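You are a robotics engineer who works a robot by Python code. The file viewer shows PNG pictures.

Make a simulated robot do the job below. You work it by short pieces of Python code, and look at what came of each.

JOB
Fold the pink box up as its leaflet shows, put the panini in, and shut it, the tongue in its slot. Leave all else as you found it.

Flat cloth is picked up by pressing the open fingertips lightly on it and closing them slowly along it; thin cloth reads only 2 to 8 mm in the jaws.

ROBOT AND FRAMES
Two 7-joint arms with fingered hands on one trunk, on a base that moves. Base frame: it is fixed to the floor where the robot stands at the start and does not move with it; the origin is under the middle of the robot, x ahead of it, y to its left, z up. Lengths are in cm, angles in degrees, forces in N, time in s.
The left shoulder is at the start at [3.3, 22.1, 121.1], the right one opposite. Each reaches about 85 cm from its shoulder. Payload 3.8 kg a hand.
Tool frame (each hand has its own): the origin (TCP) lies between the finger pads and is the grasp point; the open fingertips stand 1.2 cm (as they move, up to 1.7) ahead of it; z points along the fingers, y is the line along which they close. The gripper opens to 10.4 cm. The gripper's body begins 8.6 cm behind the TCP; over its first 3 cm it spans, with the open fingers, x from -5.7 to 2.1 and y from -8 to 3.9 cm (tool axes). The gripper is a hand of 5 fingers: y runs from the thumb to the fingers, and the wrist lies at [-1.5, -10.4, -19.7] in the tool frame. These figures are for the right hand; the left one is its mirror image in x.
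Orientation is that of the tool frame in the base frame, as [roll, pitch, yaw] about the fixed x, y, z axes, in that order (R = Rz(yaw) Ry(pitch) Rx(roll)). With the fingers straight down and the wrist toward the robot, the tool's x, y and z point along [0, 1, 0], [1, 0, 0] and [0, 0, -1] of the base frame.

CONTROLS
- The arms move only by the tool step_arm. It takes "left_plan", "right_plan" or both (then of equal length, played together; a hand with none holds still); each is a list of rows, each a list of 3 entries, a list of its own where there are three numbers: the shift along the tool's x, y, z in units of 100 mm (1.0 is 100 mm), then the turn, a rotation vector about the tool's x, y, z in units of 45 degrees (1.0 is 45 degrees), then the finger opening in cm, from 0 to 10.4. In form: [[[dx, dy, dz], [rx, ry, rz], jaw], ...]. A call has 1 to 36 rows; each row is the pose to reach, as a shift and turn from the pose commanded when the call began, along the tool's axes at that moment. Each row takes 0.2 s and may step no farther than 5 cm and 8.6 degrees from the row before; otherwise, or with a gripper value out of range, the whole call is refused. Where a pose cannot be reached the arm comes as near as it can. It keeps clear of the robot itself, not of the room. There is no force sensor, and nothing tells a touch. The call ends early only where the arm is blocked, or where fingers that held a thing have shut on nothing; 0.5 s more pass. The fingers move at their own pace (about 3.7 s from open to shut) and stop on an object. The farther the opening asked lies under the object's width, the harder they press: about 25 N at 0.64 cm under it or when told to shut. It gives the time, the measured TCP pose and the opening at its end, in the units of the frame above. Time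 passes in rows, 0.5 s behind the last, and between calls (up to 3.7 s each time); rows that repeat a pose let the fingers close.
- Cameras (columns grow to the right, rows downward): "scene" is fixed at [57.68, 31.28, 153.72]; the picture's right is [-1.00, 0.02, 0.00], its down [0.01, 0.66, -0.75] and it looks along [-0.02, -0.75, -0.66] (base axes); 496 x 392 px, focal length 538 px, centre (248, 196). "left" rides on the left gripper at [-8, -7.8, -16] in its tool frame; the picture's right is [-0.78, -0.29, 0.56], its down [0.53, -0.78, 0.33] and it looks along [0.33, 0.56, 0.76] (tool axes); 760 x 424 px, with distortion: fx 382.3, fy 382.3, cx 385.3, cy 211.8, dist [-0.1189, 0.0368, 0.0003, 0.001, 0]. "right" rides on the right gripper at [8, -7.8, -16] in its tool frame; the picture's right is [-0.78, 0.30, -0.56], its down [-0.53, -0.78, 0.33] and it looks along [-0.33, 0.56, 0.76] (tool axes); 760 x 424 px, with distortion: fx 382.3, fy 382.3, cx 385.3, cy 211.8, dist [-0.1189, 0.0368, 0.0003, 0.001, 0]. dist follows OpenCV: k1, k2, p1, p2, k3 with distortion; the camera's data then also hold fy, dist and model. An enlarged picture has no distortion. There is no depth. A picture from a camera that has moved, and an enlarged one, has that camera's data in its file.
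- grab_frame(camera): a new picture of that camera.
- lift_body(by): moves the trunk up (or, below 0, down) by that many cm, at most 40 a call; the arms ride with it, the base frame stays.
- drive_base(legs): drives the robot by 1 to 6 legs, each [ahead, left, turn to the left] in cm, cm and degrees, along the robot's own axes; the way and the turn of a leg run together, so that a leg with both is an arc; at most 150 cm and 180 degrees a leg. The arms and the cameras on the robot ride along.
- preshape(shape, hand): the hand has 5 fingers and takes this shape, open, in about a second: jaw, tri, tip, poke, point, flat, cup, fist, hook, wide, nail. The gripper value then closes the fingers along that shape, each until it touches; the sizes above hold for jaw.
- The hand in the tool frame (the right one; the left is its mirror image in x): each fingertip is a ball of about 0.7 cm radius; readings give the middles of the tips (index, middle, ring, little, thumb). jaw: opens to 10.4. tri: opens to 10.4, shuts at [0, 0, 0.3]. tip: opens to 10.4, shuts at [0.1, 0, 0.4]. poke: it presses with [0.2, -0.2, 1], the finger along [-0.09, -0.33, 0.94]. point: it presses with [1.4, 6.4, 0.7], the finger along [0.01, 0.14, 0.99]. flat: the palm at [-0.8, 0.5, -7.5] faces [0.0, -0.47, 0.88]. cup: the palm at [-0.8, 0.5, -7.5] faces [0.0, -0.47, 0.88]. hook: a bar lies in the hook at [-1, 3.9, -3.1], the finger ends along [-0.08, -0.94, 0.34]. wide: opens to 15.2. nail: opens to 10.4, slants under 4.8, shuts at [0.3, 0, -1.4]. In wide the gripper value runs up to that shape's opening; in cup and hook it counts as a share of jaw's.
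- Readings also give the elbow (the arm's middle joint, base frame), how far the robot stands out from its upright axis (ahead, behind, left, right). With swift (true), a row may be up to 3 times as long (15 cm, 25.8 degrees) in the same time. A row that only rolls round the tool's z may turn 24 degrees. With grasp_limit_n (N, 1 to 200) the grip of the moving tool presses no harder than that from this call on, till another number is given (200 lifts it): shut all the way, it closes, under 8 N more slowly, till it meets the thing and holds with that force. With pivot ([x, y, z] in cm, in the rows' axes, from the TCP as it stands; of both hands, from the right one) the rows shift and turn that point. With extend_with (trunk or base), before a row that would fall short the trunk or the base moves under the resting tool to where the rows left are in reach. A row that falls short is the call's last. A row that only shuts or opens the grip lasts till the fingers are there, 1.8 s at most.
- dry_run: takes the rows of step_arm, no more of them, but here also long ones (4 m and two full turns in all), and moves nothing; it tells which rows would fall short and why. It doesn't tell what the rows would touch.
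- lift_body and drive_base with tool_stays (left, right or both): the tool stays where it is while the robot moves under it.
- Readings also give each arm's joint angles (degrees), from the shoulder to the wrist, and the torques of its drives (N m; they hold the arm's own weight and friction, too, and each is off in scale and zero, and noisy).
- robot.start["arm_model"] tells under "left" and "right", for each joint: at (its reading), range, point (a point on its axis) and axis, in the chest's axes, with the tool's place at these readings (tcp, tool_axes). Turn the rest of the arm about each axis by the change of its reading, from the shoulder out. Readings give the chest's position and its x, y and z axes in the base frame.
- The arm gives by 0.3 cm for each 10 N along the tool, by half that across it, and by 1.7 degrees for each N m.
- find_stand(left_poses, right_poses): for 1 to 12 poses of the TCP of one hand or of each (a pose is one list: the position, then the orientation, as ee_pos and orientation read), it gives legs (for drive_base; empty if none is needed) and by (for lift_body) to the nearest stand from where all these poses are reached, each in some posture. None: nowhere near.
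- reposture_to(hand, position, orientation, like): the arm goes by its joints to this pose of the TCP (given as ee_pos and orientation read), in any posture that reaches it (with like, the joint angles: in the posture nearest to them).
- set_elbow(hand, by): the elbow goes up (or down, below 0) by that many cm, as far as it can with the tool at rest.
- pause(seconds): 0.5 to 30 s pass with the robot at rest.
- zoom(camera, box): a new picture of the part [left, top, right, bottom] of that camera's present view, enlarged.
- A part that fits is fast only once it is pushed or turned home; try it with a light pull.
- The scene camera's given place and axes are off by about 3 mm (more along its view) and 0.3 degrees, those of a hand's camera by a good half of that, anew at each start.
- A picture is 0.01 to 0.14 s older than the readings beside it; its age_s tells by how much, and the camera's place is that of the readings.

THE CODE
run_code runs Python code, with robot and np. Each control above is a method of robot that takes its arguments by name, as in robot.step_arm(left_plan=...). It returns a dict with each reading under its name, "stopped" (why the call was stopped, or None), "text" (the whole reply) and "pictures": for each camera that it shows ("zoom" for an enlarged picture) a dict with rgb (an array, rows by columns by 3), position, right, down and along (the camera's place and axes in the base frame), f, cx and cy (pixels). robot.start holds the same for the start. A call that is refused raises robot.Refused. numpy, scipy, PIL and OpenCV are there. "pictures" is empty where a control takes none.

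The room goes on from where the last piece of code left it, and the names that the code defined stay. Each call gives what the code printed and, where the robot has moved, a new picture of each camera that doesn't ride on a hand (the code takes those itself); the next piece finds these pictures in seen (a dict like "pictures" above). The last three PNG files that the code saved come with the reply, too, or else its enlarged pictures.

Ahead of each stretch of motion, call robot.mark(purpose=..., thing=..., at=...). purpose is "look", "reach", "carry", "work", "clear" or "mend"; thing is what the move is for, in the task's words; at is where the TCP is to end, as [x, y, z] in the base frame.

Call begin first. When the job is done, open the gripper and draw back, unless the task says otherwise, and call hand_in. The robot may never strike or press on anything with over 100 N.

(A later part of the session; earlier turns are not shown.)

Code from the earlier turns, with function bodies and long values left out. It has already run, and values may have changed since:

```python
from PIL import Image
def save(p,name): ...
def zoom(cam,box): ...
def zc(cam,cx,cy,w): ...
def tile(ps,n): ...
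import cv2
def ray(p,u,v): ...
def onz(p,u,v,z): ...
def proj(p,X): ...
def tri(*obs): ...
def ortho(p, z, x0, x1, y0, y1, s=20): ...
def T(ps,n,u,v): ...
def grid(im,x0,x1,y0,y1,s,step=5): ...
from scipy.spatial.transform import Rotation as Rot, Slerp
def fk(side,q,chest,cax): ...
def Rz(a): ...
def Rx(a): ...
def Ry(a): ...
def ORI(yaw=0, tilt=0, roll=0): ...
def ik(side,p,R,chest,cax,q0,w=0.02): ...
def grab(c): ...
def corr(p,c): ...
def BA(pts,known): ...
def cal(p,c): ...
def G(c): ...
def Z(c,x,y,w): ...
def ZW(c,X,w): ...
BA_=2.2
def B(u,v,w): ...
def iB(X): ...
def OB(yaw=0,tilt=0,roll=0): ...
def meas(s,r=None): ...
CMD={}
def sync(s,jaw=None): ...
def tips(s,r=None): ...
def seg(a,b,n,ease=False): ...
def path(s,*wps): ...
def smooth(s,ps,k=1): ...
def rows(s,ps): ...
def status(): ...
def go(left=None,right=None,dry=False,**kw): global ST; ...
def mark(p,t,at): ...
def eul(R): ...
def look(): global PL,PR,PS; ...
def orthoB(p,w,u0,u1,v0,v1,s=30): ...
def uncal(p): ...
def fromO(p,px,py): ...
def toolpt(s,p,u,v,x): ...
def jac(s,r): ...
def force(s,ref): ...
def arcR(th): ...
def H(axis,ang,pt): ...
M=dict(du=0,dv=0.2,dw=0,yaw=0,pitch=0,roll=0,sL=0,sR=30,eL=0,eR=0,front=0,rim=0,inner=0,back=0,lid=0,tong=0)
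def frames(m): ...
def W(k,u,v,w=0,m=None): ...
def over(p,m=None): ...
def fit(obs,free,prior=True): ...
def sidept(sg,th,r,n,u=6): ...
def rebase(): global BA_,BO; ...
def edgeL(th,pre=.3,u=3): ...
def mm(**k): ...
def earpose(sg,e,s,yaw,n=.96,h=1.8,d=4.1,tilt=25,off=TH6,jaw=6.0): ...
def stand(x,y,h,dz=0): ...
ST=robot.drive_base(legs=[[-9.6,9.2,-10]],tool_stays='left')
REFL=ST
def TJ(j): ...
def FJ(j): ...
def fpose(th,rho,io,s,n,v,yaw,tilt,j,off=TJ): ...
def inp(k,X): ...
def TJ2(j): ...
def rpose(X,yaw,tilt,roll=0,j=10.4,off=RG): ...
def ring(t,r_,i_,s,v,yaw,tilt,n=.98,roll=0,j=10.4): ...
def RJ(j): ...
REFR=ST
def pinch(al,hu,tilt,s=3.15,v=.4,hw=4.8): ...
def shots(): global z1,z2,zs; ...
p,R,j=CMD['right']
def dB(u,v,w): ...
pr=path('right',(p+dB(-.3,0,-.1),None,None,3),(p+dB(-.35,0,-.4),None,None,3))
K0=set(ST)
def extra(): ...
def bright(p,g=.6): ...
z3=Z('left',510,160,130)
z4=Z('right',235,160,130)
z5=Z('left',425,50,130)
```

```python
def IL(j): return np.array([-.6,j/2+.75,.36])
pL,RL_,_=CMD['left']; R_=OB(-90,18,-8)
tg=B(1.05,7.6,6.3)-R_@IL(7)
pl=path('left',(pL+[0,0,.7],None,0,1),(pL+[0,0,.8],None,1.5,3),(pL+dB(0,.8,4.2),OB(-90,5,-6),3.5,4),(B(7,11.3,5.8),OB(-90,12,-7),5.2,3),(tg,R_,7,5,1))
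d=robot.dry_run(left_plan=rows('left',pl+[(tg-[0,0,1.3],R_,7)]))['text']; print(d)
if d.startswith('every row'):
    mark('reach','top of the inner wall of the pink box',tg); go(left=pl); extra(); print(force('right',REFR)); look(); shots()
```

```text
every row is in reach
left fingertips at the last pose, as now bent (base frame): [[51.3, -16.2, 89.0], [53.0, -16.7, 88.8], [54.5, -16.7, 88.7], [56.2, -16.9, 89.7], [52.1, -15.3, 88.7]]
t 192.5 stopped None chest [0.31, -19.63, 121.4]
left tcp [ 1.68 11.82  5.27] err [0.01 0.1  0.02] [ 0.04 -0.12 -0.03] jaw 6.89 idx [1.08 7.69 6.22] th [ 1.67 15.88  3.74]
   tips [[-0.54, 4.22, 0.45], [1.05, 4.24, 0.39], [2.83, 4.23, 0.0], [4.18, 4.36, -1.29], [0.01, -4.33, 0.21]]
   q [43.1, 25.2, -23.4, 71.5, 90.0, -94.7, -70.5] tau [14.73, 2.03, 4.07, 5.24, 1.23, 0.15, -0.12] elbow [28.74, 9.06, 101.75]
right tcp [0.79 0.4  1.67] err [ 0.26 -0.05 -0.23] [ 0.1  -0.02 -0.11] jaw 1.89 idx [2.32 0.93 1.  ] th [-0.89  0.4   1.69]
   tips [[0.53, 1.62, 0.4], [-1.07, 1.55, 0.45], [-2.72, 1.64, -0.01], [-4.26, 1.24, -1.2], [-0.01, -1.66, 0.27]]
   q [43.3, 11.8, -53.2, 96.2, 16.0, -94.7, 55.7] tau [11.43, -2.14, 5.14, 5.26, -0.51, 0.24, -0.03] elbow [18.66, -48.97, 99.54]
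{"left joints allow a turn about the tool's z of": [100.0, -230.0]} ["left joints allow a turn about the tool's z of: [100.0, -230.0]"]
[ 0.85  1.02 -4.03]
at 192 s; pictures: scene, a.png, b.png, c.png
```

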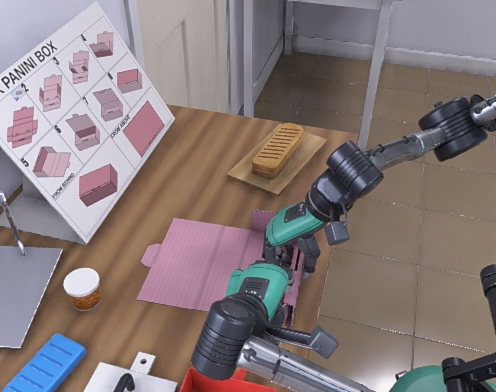

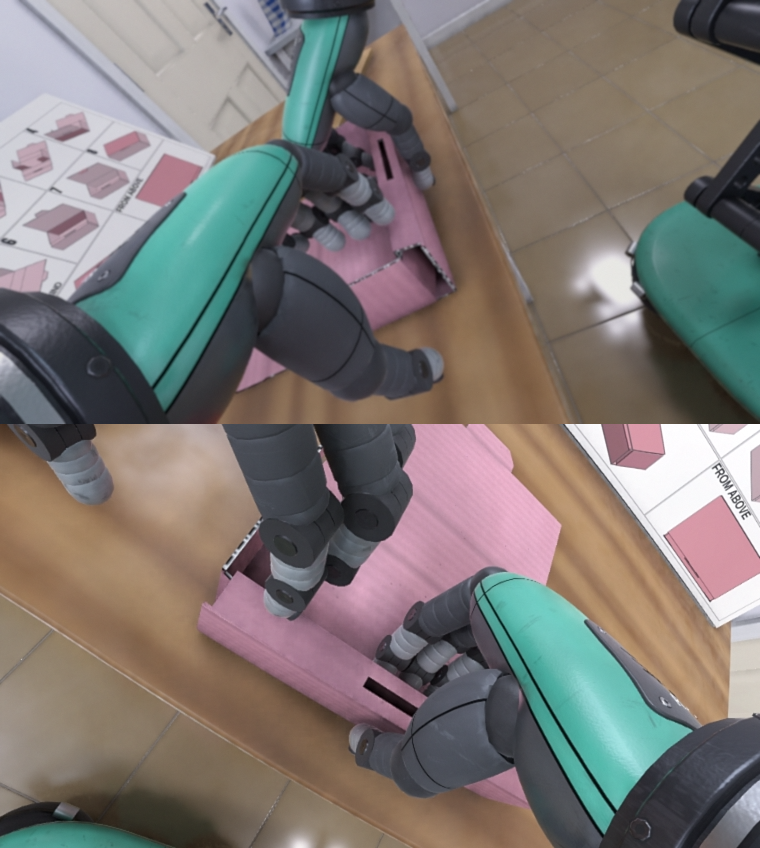

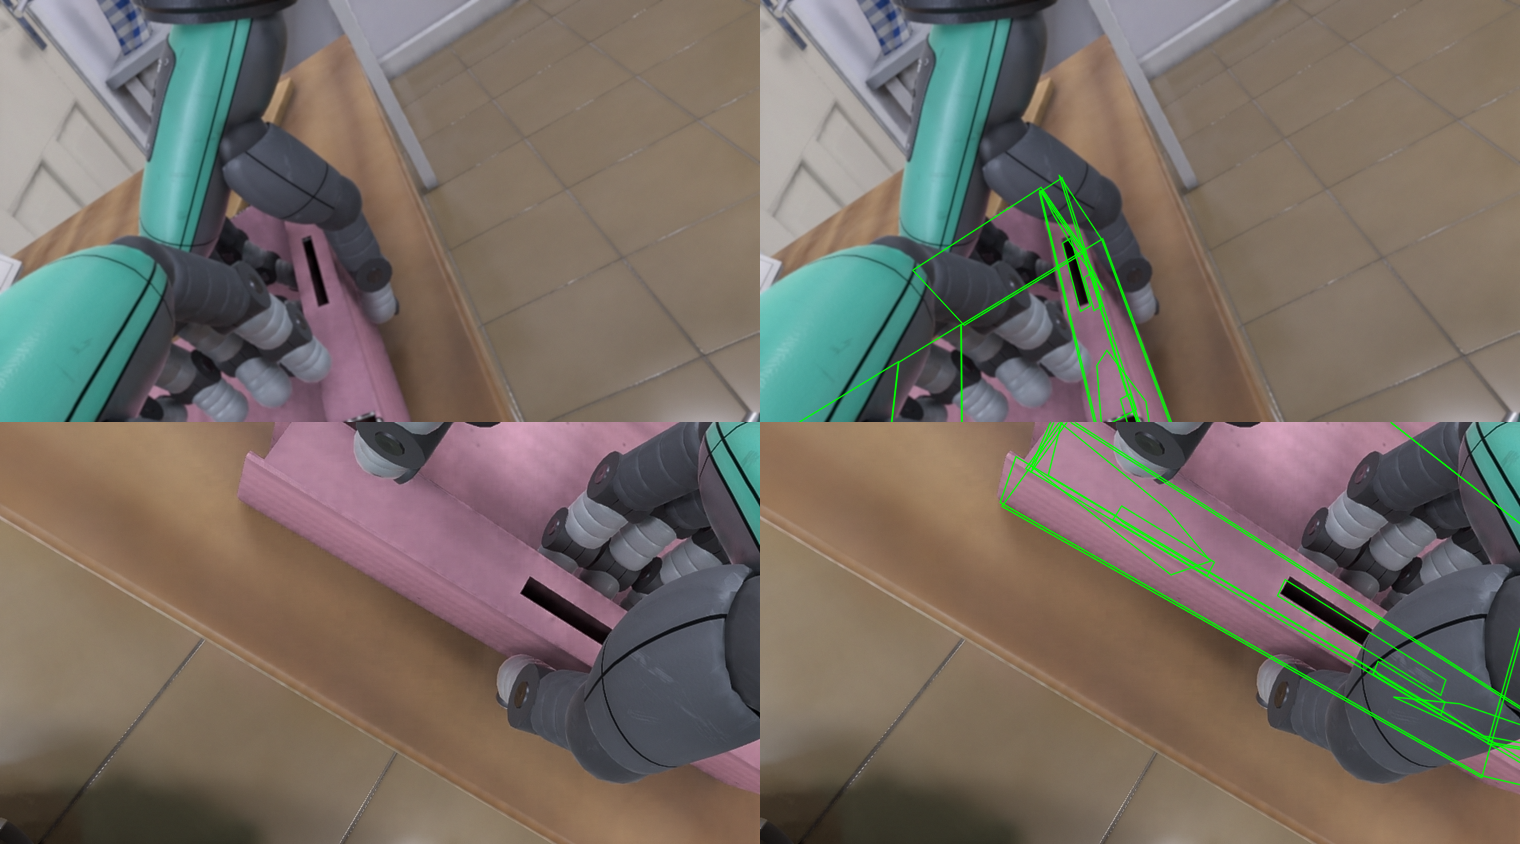

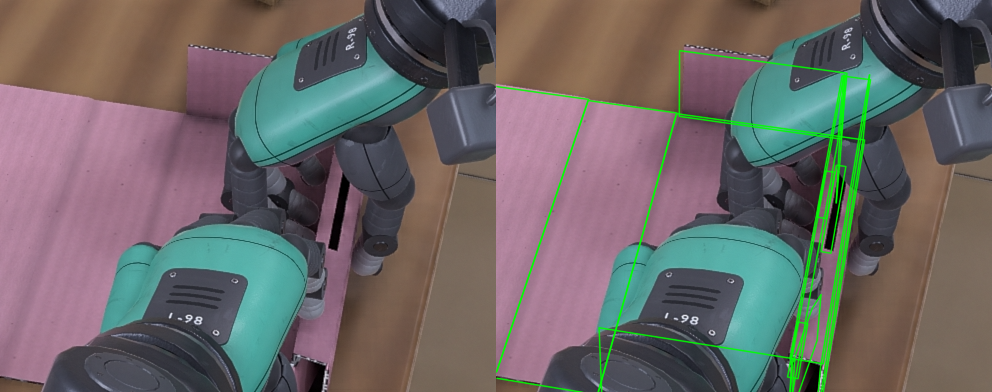

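```python
REFL=ST; K0|=set(ST)
pl=path('left',(B(1.0,7.6,4.85)-R_@IL(7),None,None,6))
mark('work','top of the inner wall of the pink box',pl[-1][0]); go(left=pl); extra(); print(force('left',REFL),force('right',REFL)); look()
z3=Z('left',410,245,150); z4=Z('right',245,160,150)
Image.fromarray(tile([z3,z4],1)).save('b.png')
```

```text
t 194.2 stopped None chest [0.29, -19.59, 121.35]
left tcp [ 1.72 11.68  4.44] err [ 0.07 -0.07  0.64] [-0.95  0.04  0.1 ] jaw 6.93 idx [1.09 7.48 5.64] th [ 1.7  15.7   2.84]
   tips [[-0.6, 4.36, 0.31], [1.05, 4.24, 0.39], [2.83, 4.23, 0.0], [4.32, 4.46, -1.29], [0.01, -4.33, 0.21]]
   q [42.6, 24.7, -23.2, 69.7, 90.3, -94.2, -72.7] tau [9.24, 1.84, 0.65, 3.08, -0.37, 0.21, -0.19] elbow [28.3, 8.95, 101.43]
right tcp [0.74 0.56 1.85] err [ 0.25  0.11 -0.05] [ 0.   -0.   -0.11] jaw 1.84 idx [2.31 1.22 1.1 ] th [-0.94  0.55  1.87]
   tips [[0.66, 1.67, 0.47], [-1.11, 1.53, 0.48], [-2.72, 1.64, -0.01], [-4.26, 1.24, -1.2], [-0.01, -1.66, 0.27]]
   q [43.3, 11.9, -53.2, 96.2, 15.9, -94.7, 55.7] tau [11.9, -2.58, 5.43, 5.58, -0.4, 0.34, -0.02] elbow [18.66, -48.97, 99.54]
{} []
[ 0.1   2.44 11.53] [ 0.34 -0.42 -1.09]
at 194 s; pictures: scene, a.png, b.png
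```

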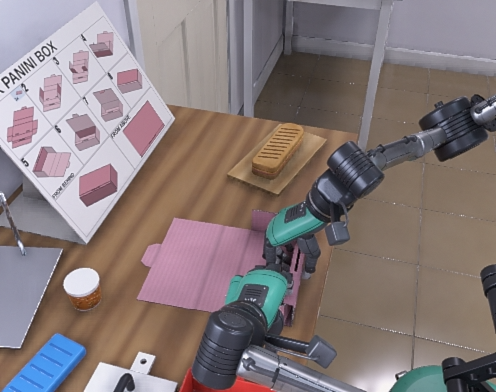

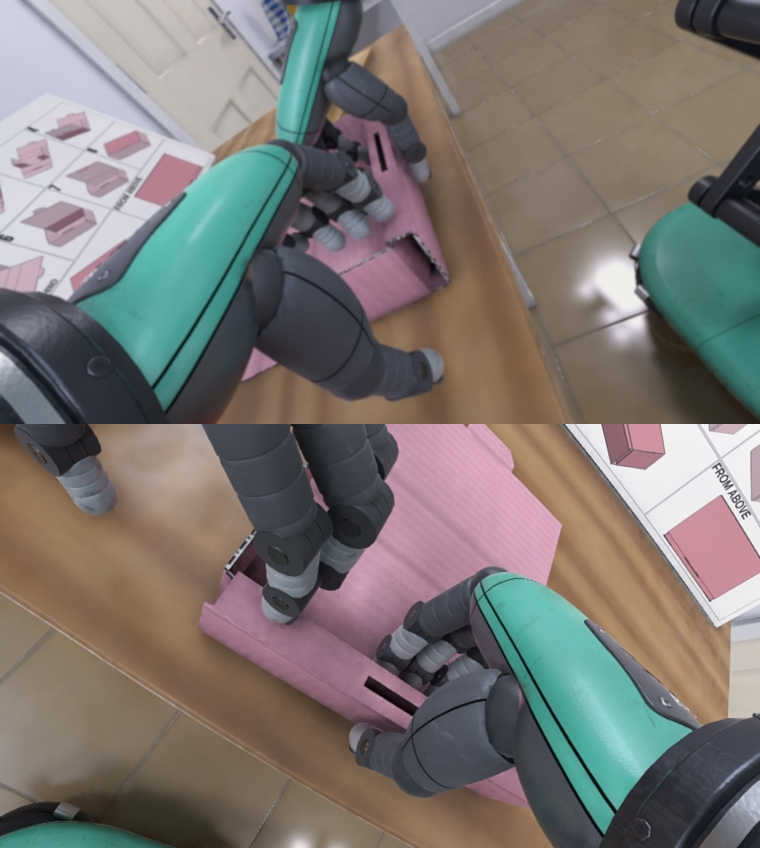

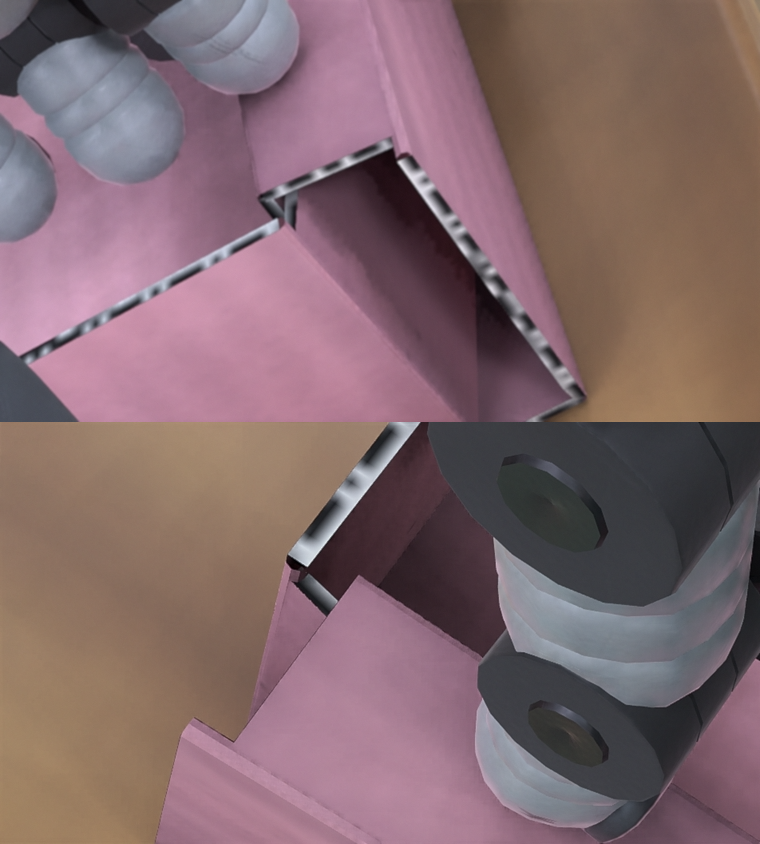

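```python
for n,a,b_ in [('rim in',(261,194),(358,577)),('wall top in',(277,219),(305,566)),('wall top out',(281,229),(287,554)),('rim out',(392,139),(235,740)),('front top',(411,155),(185,727))]:
    X,r_=tri((z3,*a),(z4,b_[0],b_[1]-422)); print(n,iB(X),np.array(r_))
print(iB(onz(z3,585,397,85.08)))
zs=Z('scene',280,240,120); Image.fromarray(cv2.resize(tile([zs,over(zs)],2),None,fx=1.5,fy=1.5)).save('a.png')
```

```text
rim in [1.43 9.6  5.07] [0. 0.]
wall top in [1.34 9.95 4.96] [0.02 0.02]
wall top out [ 1.33 10.1   4.95] [0.01 0.01]
rim out [-0.08  9.63  4.9 ] [0.02 0.02]
front top [-0.2   9.96  4.87] [0. 0.]
[ 0.02  9.61 -0.1 ]
at 194 s; pictures: a.png
```

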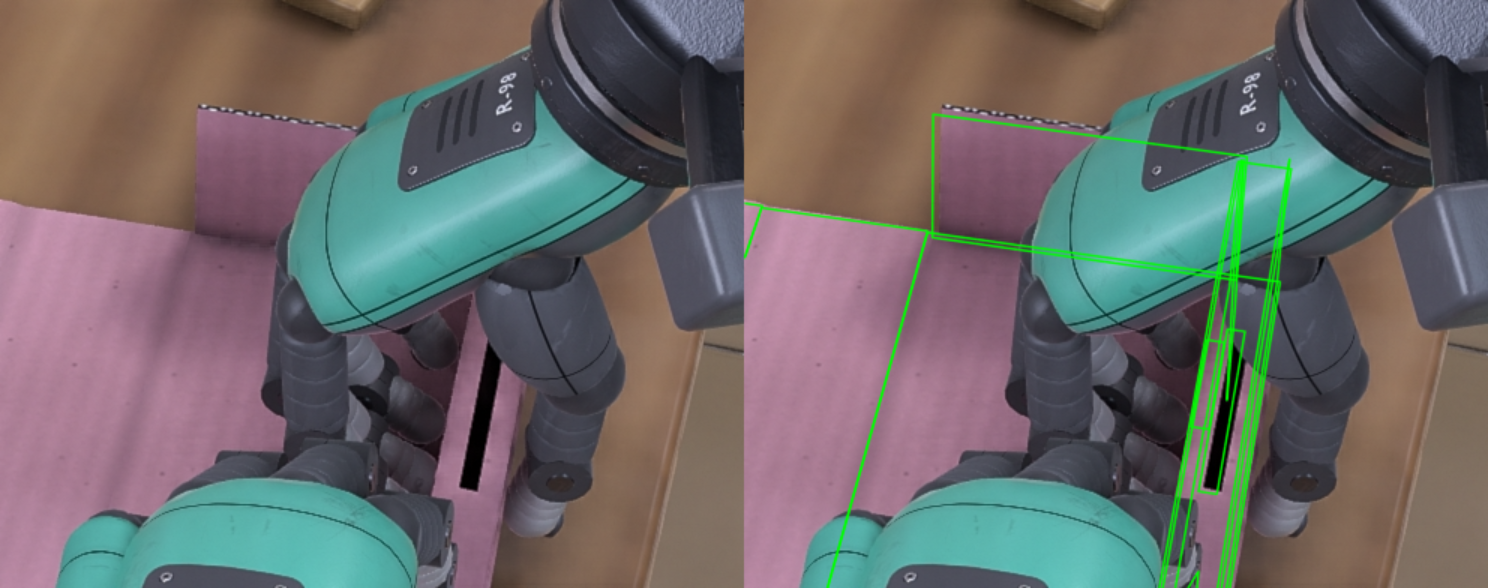

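```python
p,R,j=CMD['right']
pr=path('right',(p+dB(.05,0,.1),None,j+.35,3))
mark('work','inner wall of the pink box',pr[-1][0]); go(right=pr); extra(); print(force('left',REFL),force('right',REFL)); look()
z3=Z('left',410,245,150); z4=Z('right',245,160,150); z5=Z('right',375,250,130)
Image.fromarray(tile([z3,z4,bright(z5)],1)).save('b.png')
```

```text
t 195.9 stopped None chest [0.27, -19.59, 121.34]
left tcp [ 1.68 11.62  4.48] err [ 0.02 -0.12  0.68] [-1.26  0.02  0.03] jaw 7.03 idx [1.04 7.43 5.61] th [ 1.67 15.64  2.86]
   tips [[-0.59, 4.33, 0.4], [1.05, 4.24, 0.39], [2.83, 4.23, 0.0], [4.32, 4.46, -1.29], [0.01, -4.33, 0.21]]
   q [42.6, 24.6, -23.2, 69.6, 90.4, -94.3, -72.8] tau [9.03, 2.83, 0.12, 2.67, -0.86, 0.35, -0.26] elbow [28.69, 9.09, 101.27]
right tcp [0.69 0.51 1.96] err [ 0.14  0.08 -0.04] [ 0.1  -0.02 -0.11] jaw 2.28 idx [2.54 1.13 1.31] th [-1.26  0.53  1.96]
   tips [[0.63, 1.93, 0.32], [-1.16, 1.83, 0.47], [-2.69, 1.79, -0.01], [-4.31, 1.42, -1.17], [0.02, -1.93, 0.34]]
   q [43.3, 11.9, -53.1, 96.6, 16.0, -95.0, 55.7] tau [11.47, -1.88, 5.54, 5.76, -0.33, 0.11, -0.07] elbow [19.37, -49.43, 99.4]
{} []
[-0.9   1.52 13.36] [ 1.3   0.56 -1.41]
at 196 s; pictures: scene, a.png, b.png
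```

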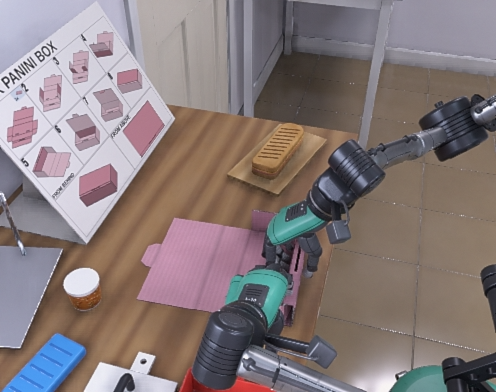

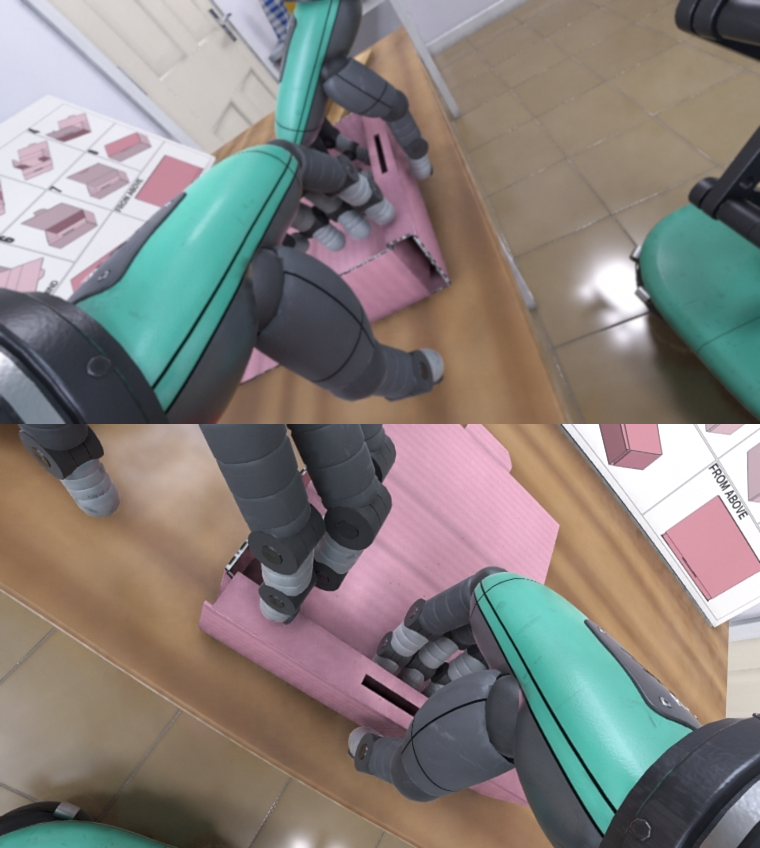

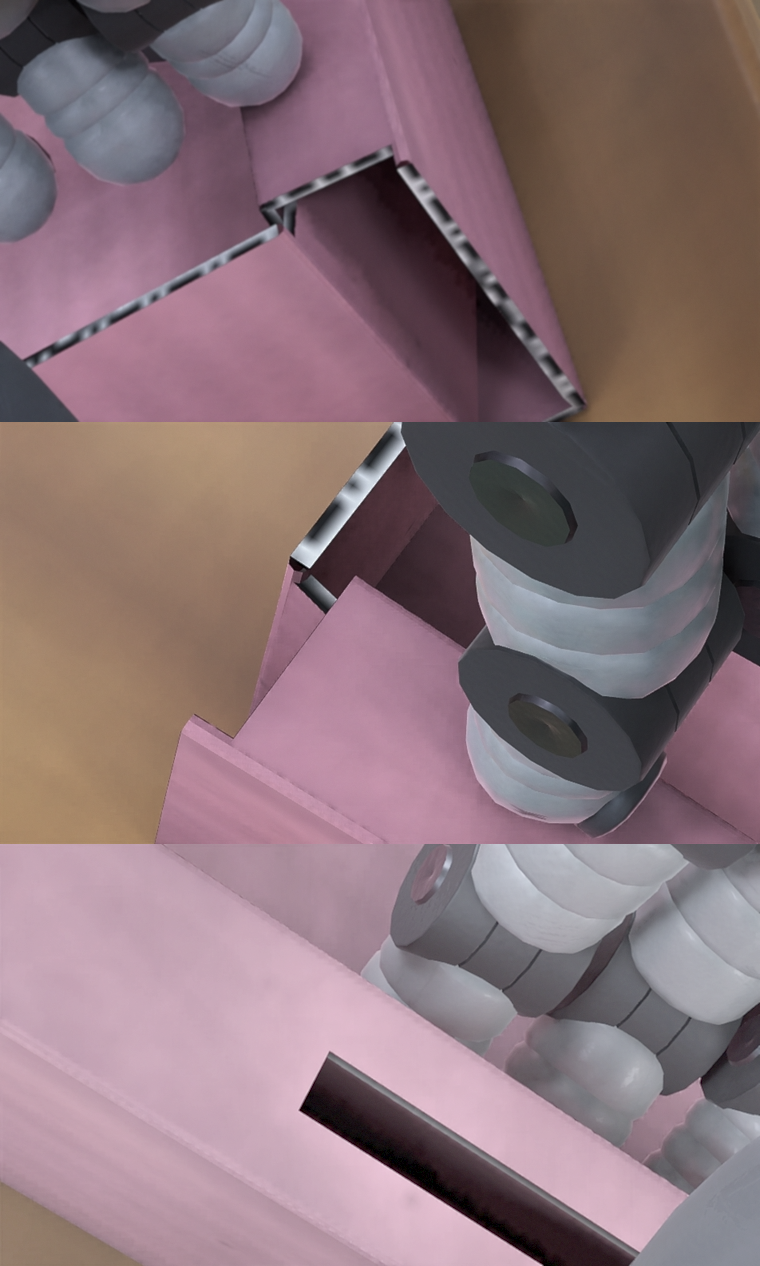

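```python
pL,RL_,jl=CMD['left']
mark('work','top of the inner wall of the pink box',pL-[0,0,.5]); go(left=path('left',(pL-[0,0,.5],None,None,3))); extra(); print(force('left',REFL),force('right',REFL))
p,R,j=CMD['right']
pr=path('right',(p+dB(.4,0,.5),None,4.2,5))
mark('clear','inner wall of the pink box',pr[-1][0]); go(right=pr); extra(); print(force('left',REFL),force('right',REFL)); look()
z3=Z('left',410,245,150); z4=Z('right',245,160,150); z5=Z('left',370,150,130)
Image.fromarray(tile([z3,z4,bright(z5)],1)).save('b.png')
zs=Z('scene',285,255,90); Image.fromarray(cv2.resize(bright(zs),None,fx=2,fy=2)).save('c.png')
```

```text
t 197.0 stopped None chest [0.2, -19.6, 121.35]
left tcp [ 1.7  11.74  4.27] err [0.06 0.   0.97] [-1.86  0.08 -0.09] jaw 6.96 idx [0.99 7.51 5.44] th [ 1.69 15.74  2.6 ]
   tips [[-0.64, 4.38, 0.43], [1.05, 4.24, 0.39], [2.83, 4.23, 0.0], [4.32, 4.46, -1.29], [0.01, -4.33, 0.21]]
   q [42.4, 24.6, -23.0, 69.1, 90.7, -94.2, -73.5] tau [7.19, 3.08, -1.27, 1.47, -1.68, 0.11, -0.3] elbow [28.34, 9.2, 101.38]
right tcp [0.69 0.48 1.97] err [ 0.13  0.06 -0.03] [ 0.   -0.   -0.11] jaw 2.3 idx [2.54 1.11 1.32] th [-1.27  0.51  1.97]
   tips [[0.63, 1.93, 0.32], [-1.15, 1.77, 0.48], [-2.69, 1.79, -0.01], [-4.31, 1.42, -1.17], [0.02, -1.93, 0.34]]
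   q [43.4, 11.9, -53.1, 96.6, 16.0, -95.0, 55.7] tau [11.16, -2.2, 5.08, 5.85, -0.2, 0.27, -0.03] elbow [19.37, -49.43, 99.4]
{} []
[-0.16  1.25 17.86] [ 1.23 -0.49 -0.61]
t 198.4 stopped None chest [0.17, -19.61, 121.34]
left tcp [ 1.54 11.72  4.25] err [-0.1   0.01  0.95] [-1.96  0.11 -0.08] jaw 7.0 idx [0.89 7.55 5.38] th [ 1.53 15.72  2.58]
   tips [[-0.58, 4.31, 0.44], [1.05, 4.24, 0.39], [2.83, 4.23, 0.0], [4.32, 4.46, -1.29], [0.01, -4.33, 0.21]]
   q [42.4, 24.5, -22.9, 69.2, 90.8, -94.2, -73.4] tau [6.58, 4.2, -1.47, 1.16, -2.1, -0.15, -0.32] elbow [28.34, 9.2, 101.38]
right tcp [0.97 0.36 2.51] err [-0.01 -0.04  0.01] [ 0.1  -0.02 -0.11] jaw 4.07 idx [3.6  1.   1.65] th [-1.98  0.37  2.69]
   tips [[0.64, 2.74, 0.39], [-1.08, 2.75, 0.34], [-2.77, 2.76, -0.06], [-4.3, 3.05, -1.16], [0.0, -2.94, 0.34]]
   q [44.0, 11.6, -52.6, 96.1, 16.4, -95.4, 55.3] tau [11.68, -1.78, 5.46, 5.75, -0.46, 0.36, -0.04] elbow [19.36, -49.3, 99.65]
{} []
[ 0.39 -0.51 18.93] [ 0.06 -0.11 -0.86]
at 198 s; pictures: scene, a.png, b.png, c.png
```

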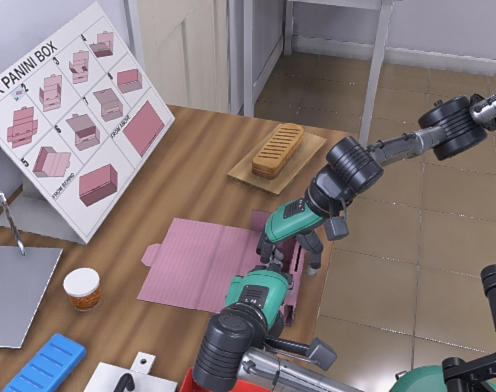

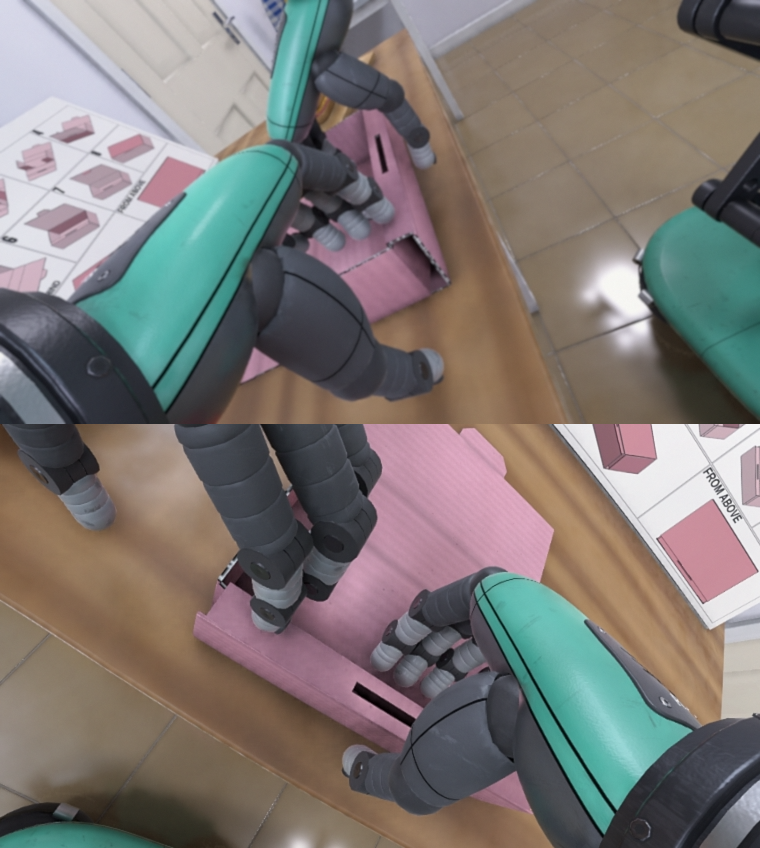

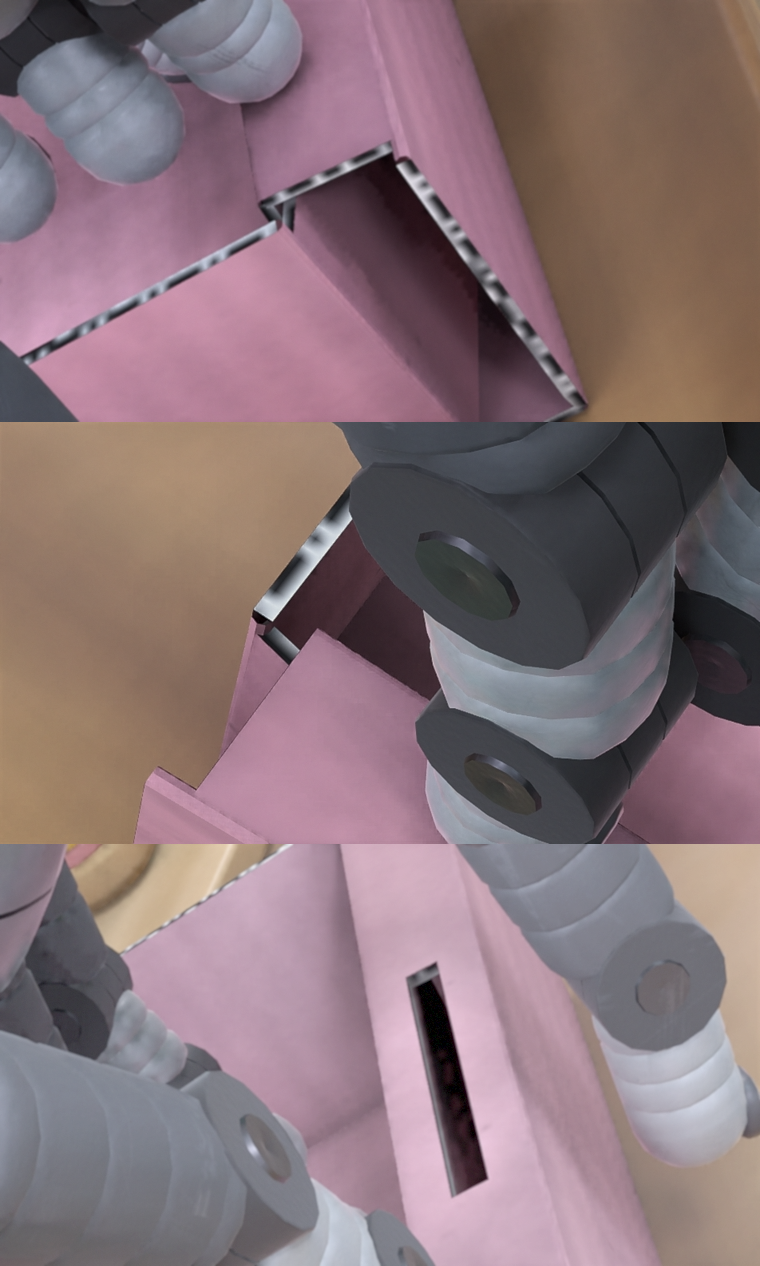

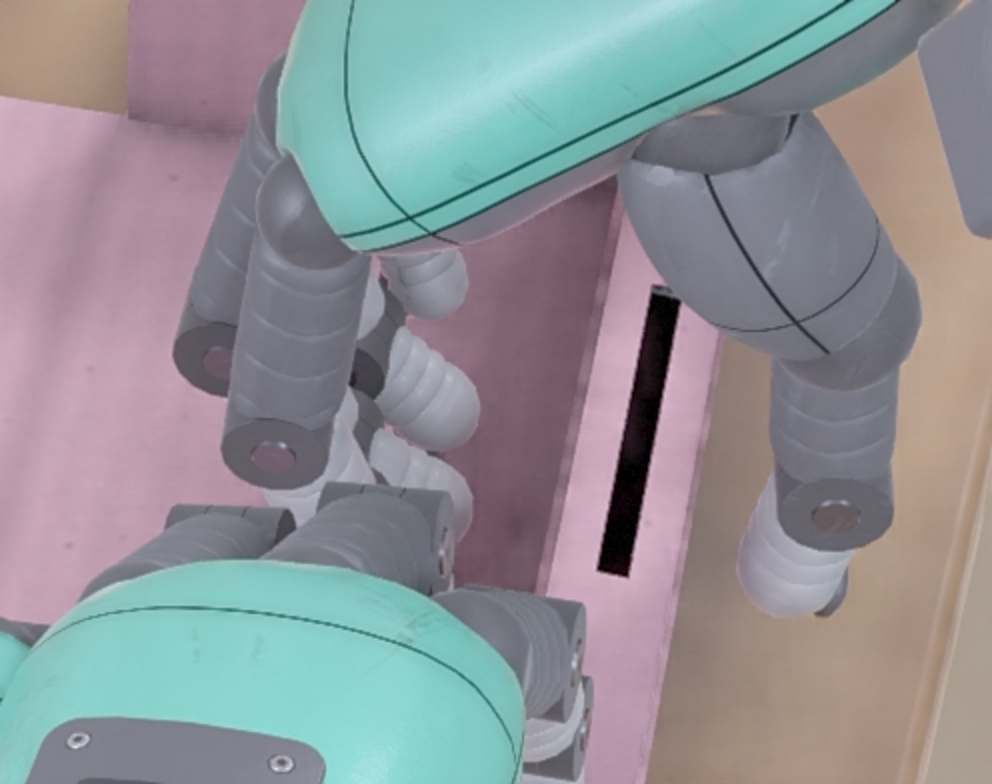

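```python
pL,RL_,jl=CMD['left']
mark('clear','top of the inner wall of the pink box',pL+[0,0,2.2]); go(left=path('left',(pL+[0,0,1.1],None,None,4),(pL+[0,0,2.2],None,None,2))); extra(); print(force('left',REFL),force('right',REFL)); look()
z3=Z('left',415,255,150); z4=Z('right',245,170,150); z5=Z('left',370,160,130)
Image.fromarray(tile([z3,z4,bright(z5)],1)).save('b.png')
zs=Z('scene',285,255,90); Image.fromarray(cv2.resize(bright(zs),None,fx=2,fy=2)).save('c.png')
```

```text
t 200.1 stopped None chest [0.35, -19.66, 121.46]
left tcp [ 1.54 11.59  5.56] err [-0.13 -0.11  0.06] [-0.03  0.    0.18] jaw 6.8 idx [0.93 7.76 6.54] th [ 1.5  15.65  4.02]
   tips [[-0.58, 3.95, 0.34], [1.05, 4.24, 0.39], [2.83, 4.23, 0.0], [4.32, 4.46, -1.29], [0.01, -4.33, 0.21]]
   q [42.8, 25.3, -23.1, 72.3, 90.0, -94.9, -69.9] tau [14.9, 2.93, 3.76, 5.29, 1.17, 0.18, -0.11] elbow [28.41, 9.3, 101.55]
right tcp [1.15 0.35 2.49] err [ 0.16 -0.09 -0.01] [ 0.1  -0.02 -0.11] jaw 4.13 idx [3.78 0.99 1.63] th [-1.81  0.36  2.67]
   tips [[0.64, 2.74, 0.39], [-1.08, 2.75, 0.34], [-2.77, 2.76, -0.06], [-4.3, 3.05, -1.16], [0.0, -2.94, 0.34]]
   q [44.1, 11.6, -52.6, 96.2, 16.4, -95.5, 55.3] tau [11.46, -2.12, 5.24, 5.43, -0.58, 0.41, 0.01] elbow [19.36, -49.3, 99.65]
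{} []
[-0.13 -0.61  0.  ] [-0.68 -0.49  0.08]
at 200 s; pictures: scene, a.png, b.png, c.png
```

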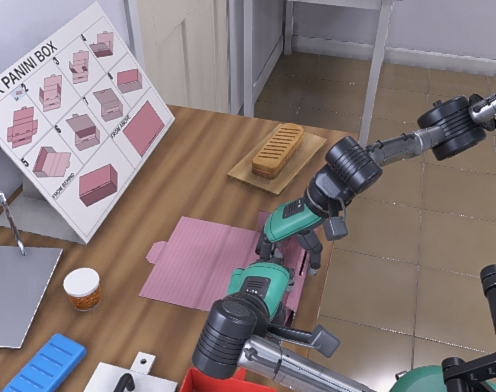

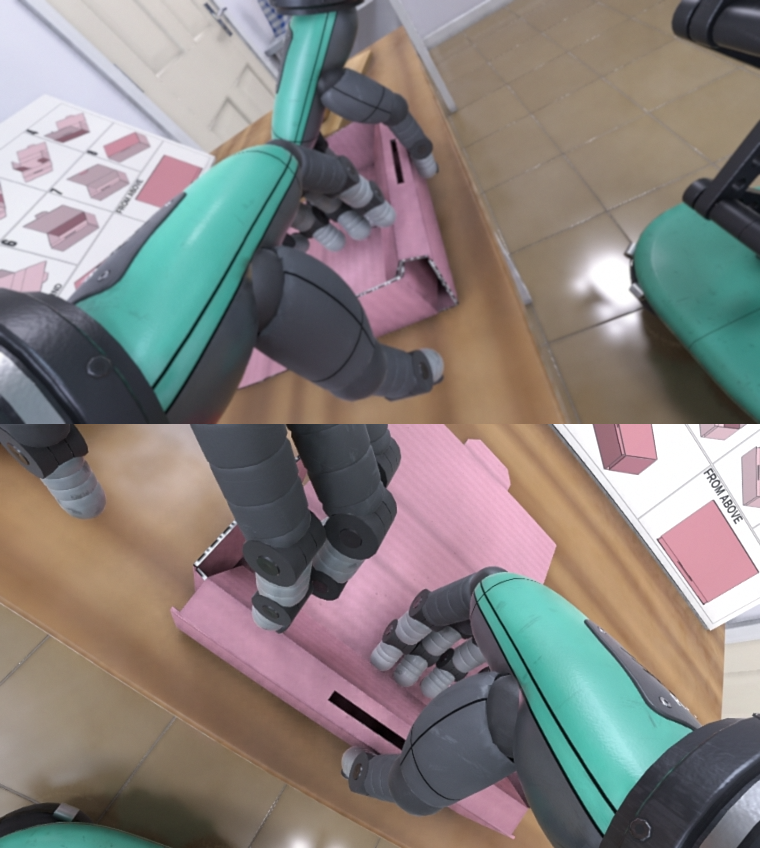

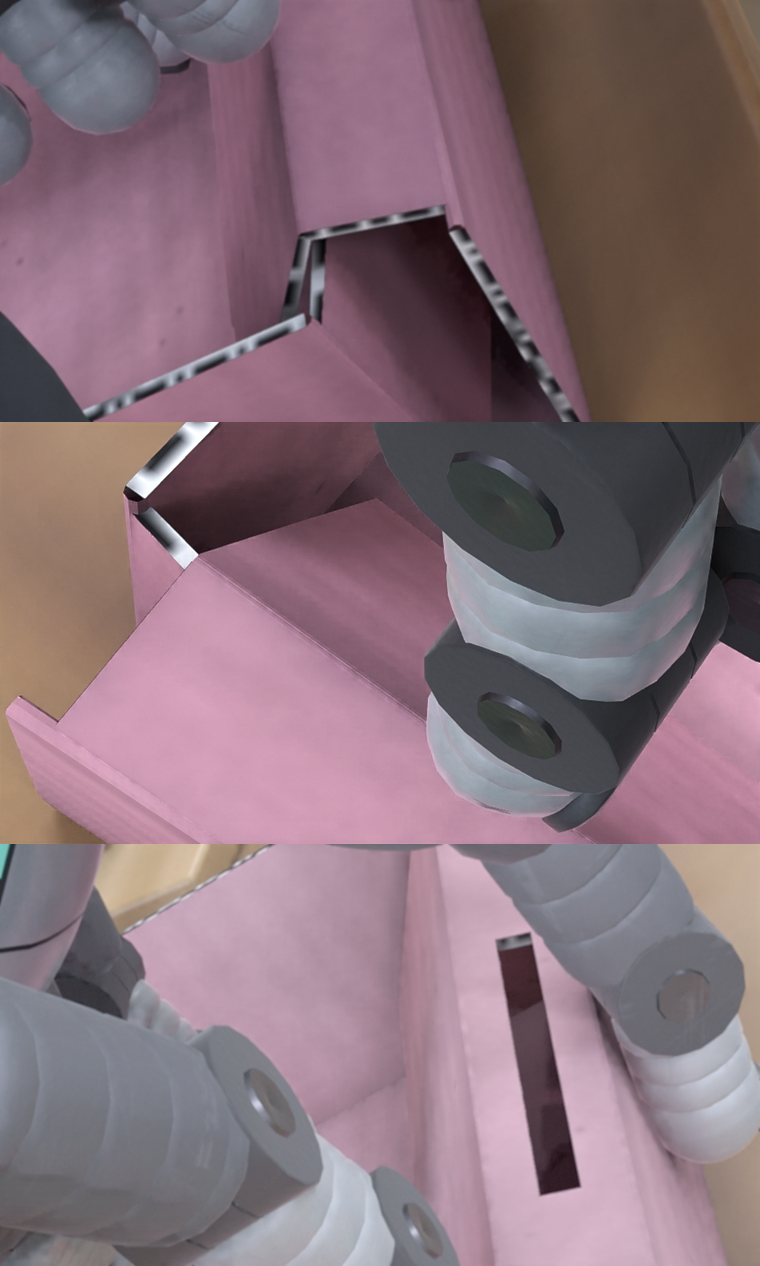

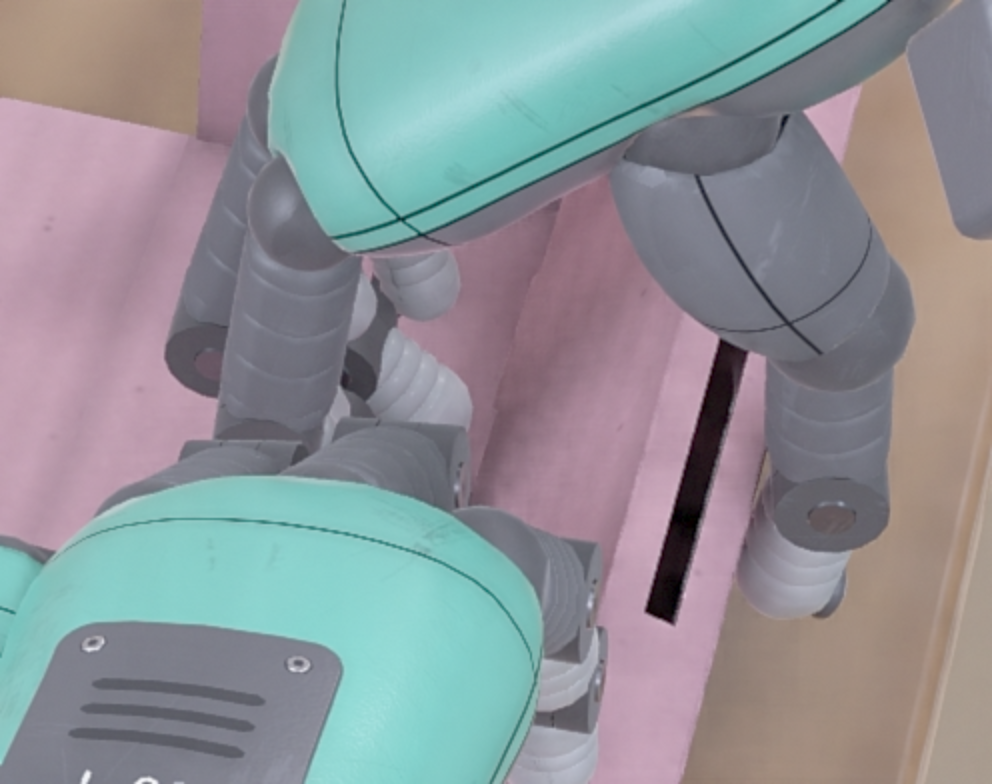

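```python
def H(axis,ang,pt):
    M_=np.eye(4); R=Rot.from_rotvec(np.array(axis,float)*np.radians(ang)).as_matrix(); pt=np.array([pt[0],pt[1],-.09]); M_[:3,:3]=R; M_[:3,3]=pt-R@pt; return M_
M.update(front=80,rim=75,inner=65,sL=76,sR=76,du=-1)
fit([('lid',(25.08,9.77),PS,(139.5,295)),('lid',(25.08,-9.77),PS,(182,216)),('lid',(25.08,-9.77),PR,(556,545-424)),('front',(0,9.72,-.09),PL,(456,302)),
('rim',(-6.35,9.43,-.09),z3,(305,238)),('rim',(-4.85,9.43,-.09),z3,(445,210)),('rim',(-6.35,9.43,-.18),z4,(197,555-422)),('rim',(-4.85,9.43,-.18),z4,(58,723-422)),
('inner',(-11.05,9.1,-.18),z4,(375,497-422)),('sL',(1.27,14.53,-.09),z3,(304,320)),('sL',(1.27,14.53,-.09),z4,(134,492-422)),('sR',(10.25,-9.62),zs,(197/2,138/2)),
('rim',(-5.35,2.9,-.18),zs,(676/2,623/2)),('rim',(-5.35,-2.9,-.18),z5,(531,933-844)),('rim',(-5.35,2.9,-.18),z5,(581,1187-844)),('inner',(-11.05,-6.85,-.18),zs,(546/2,252/2)),('front',(-4.85,-9.72,-.18),PR,(514,838-424)),('sR',(10.25,-14.53),PS,(258.5,212))],['du','dv','yaw','sL','sR','front','rim','inner'])
print([inp('inner',x) for x in tips('right')]); print(inp('front',tips('right')[4]), inp('rim',tips('left')[0]))
Image.fromarray(tile([over(z3),over(z4),over(z5),over(PR)],2)).save('a.png'); Image.fromarray(over(zs)).save('b.png')
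```

```text
{'du': -0.65, 'dv': 0.85, 'yaw': -4.43, 'sL': 83.46, 'sR': 88.79, 'front': 84.82, 'rim': 72.43, 'inner': 74.71} res [0.18 0.01 0.17 0.35 0.08 0.09 0.23 0.17 0.16 0.12 0.18 0.07 0.08 0.1  0.09 0.04 0.08 0.  ]
[array([-11.39,   0.48,  -0.55]), array([-11.45,  -1.23,  -0.69]), array([-11.27,  -2.91,  -1.09]), array([-10.82,  -4.4 ,  -2.19]), array([-7.17, -0.58,  3.16])]
[-2.84 -0.58 -0.95] [-6.91  7.01 -1.18]
Traceback (most recent call last):
  File "code80", line 10, in <module>
    Image.fromarray(tile([over(z3),over(z4),over(z5),over(PR)],2)).save('a.png'); Image.fromarray(over(zs)).save('b.png')
                    ~~~~^^^^^^^^^^^^^^^^^^^^^^^^^^^^^^^^^^^^^^^^^
  File "code2", line 12, in tile
    return np.vstack([np.hstack(ims[i:i+n]) for i in range(0,len(ims),n)]).astype(np.uint8)
                      ~~~~~~~~~^^^^^^^^^^^^
ValueError: all the input array dimensions except for the concatenation axis must match exactly, but along dimension 0, the array at index 0 has size 422 and the array at index 1 has size 424
at 200 s; pictures: none, as the robot has not moved
```

```python
rebase()
R_=OB(-90,18,-8)
pl=path('left',(B(.45,7.3,6.5)-R_@IL(7),R_,7,2),(B(.5,7.3,5.3)-R_@IL(7),R_,7,3))
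def rp(fu,fw,tilt,j,v): R=OB(0,tilt); return (B(fu,v,fw)-R@FJ(j),R,j)
print(iB(CMD['right'][0]+CMD['right'][1]@FJ(4.2)))
pr=[CMD['right']]*5+seg(CMD['right'],rp(4.35,2.55,-3,4.4,-3.4),5,True)
pr+=[rp(*a,-3.4) for a in [(4.05,2.4,-4,3.9),(3.7,2.2,-5,3.45),(3.35,2.0,-7,3.0),(3.0,1.8,-8,2.6),(2.65,1.6,-9,2.2),(2.36,1.45,-10,1.88),(2.36,1.35,-10,1.88)]]
pl+=[pl[-1]]*5; pl+=seg(pl[-1],(B(.85,7.3,5.25)-R_@IL(7),R_,7),6)
mark('mend','inner wall of the pink box',pr[-1][0]); go(left=pl,right=pr); extra(); print(force('left',REFL),force('right',REFL)); look()
M.update(front=90,rim=80,inner=100,sL=84,sR=84)
z3=Z('left',410,220,260); z4=Z('right',250,190,300); zs=Z('scene',270,255,150)
Image.fromarray(tile([z3,over(z3),z4,over(z4)],2)).save('b.png'); Image.fromarray(tile([zs,over(zs)],2)).save('c.png')
```

```text
[ 47.39 -26.03  85.18] -16.821031122515112
[ 4.39 -0.11  1.63]
t 204.2 stopped None chest [0.22, -19.68, 121.32]
left tcp [ 1.33 11.31  4.76] err [-0.19 -0.07  0.56] [-0.88  0.3   0.03] jaw 6.99 idx [0.71 7.15 5.85] th [ 1.31 15.34  3.16]
   tips [[-0.57, 4.29, 0.4], [1.05, 4.24, 0.39], [2.83, 4.23, 0.0], [4.32, 4.46, -1.29], [0.01, -4.33, 0.21]]
   q [45.7, 23.6, -24.4, 65.5, 90.7, -98.0, -76.1] tau [10.61, 3.75, 1.28, 3.63, -0.63, 0.05, -0.23] elbow [29.67, 8.42, 102.39]
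right tcp [ 0.67 -3.38  2.09] err [-0.08  0.04  0.07] [-0.03 -0.1  -0.08] jaw 2.49 idx [ 1.94 -2.82  1.6 ] th [-0.53 -3.37  2.29]
   tips [[0.56, 1.33, 0.27], [-1.13, 1.39, 0.22], [-2.76, 1.59, -0.07], [-4.35, 2.34, -1.23], [0.01, -1.22, 0.01]]
   q [40.3, 15.8, -51.0, 102.0, 14.9, -97.6, 58.4] tau [11.54, -0.95, 5.61, 5.61, -0.87, 0.52, 0.11] elbow [17.59, -50.86, 98.99]
{} []
[ 0.14 -1.29  9.66] [-2.15 -0.27  0.26]
at 204 s; pictures: scene, a.png, b.png, c.png
```

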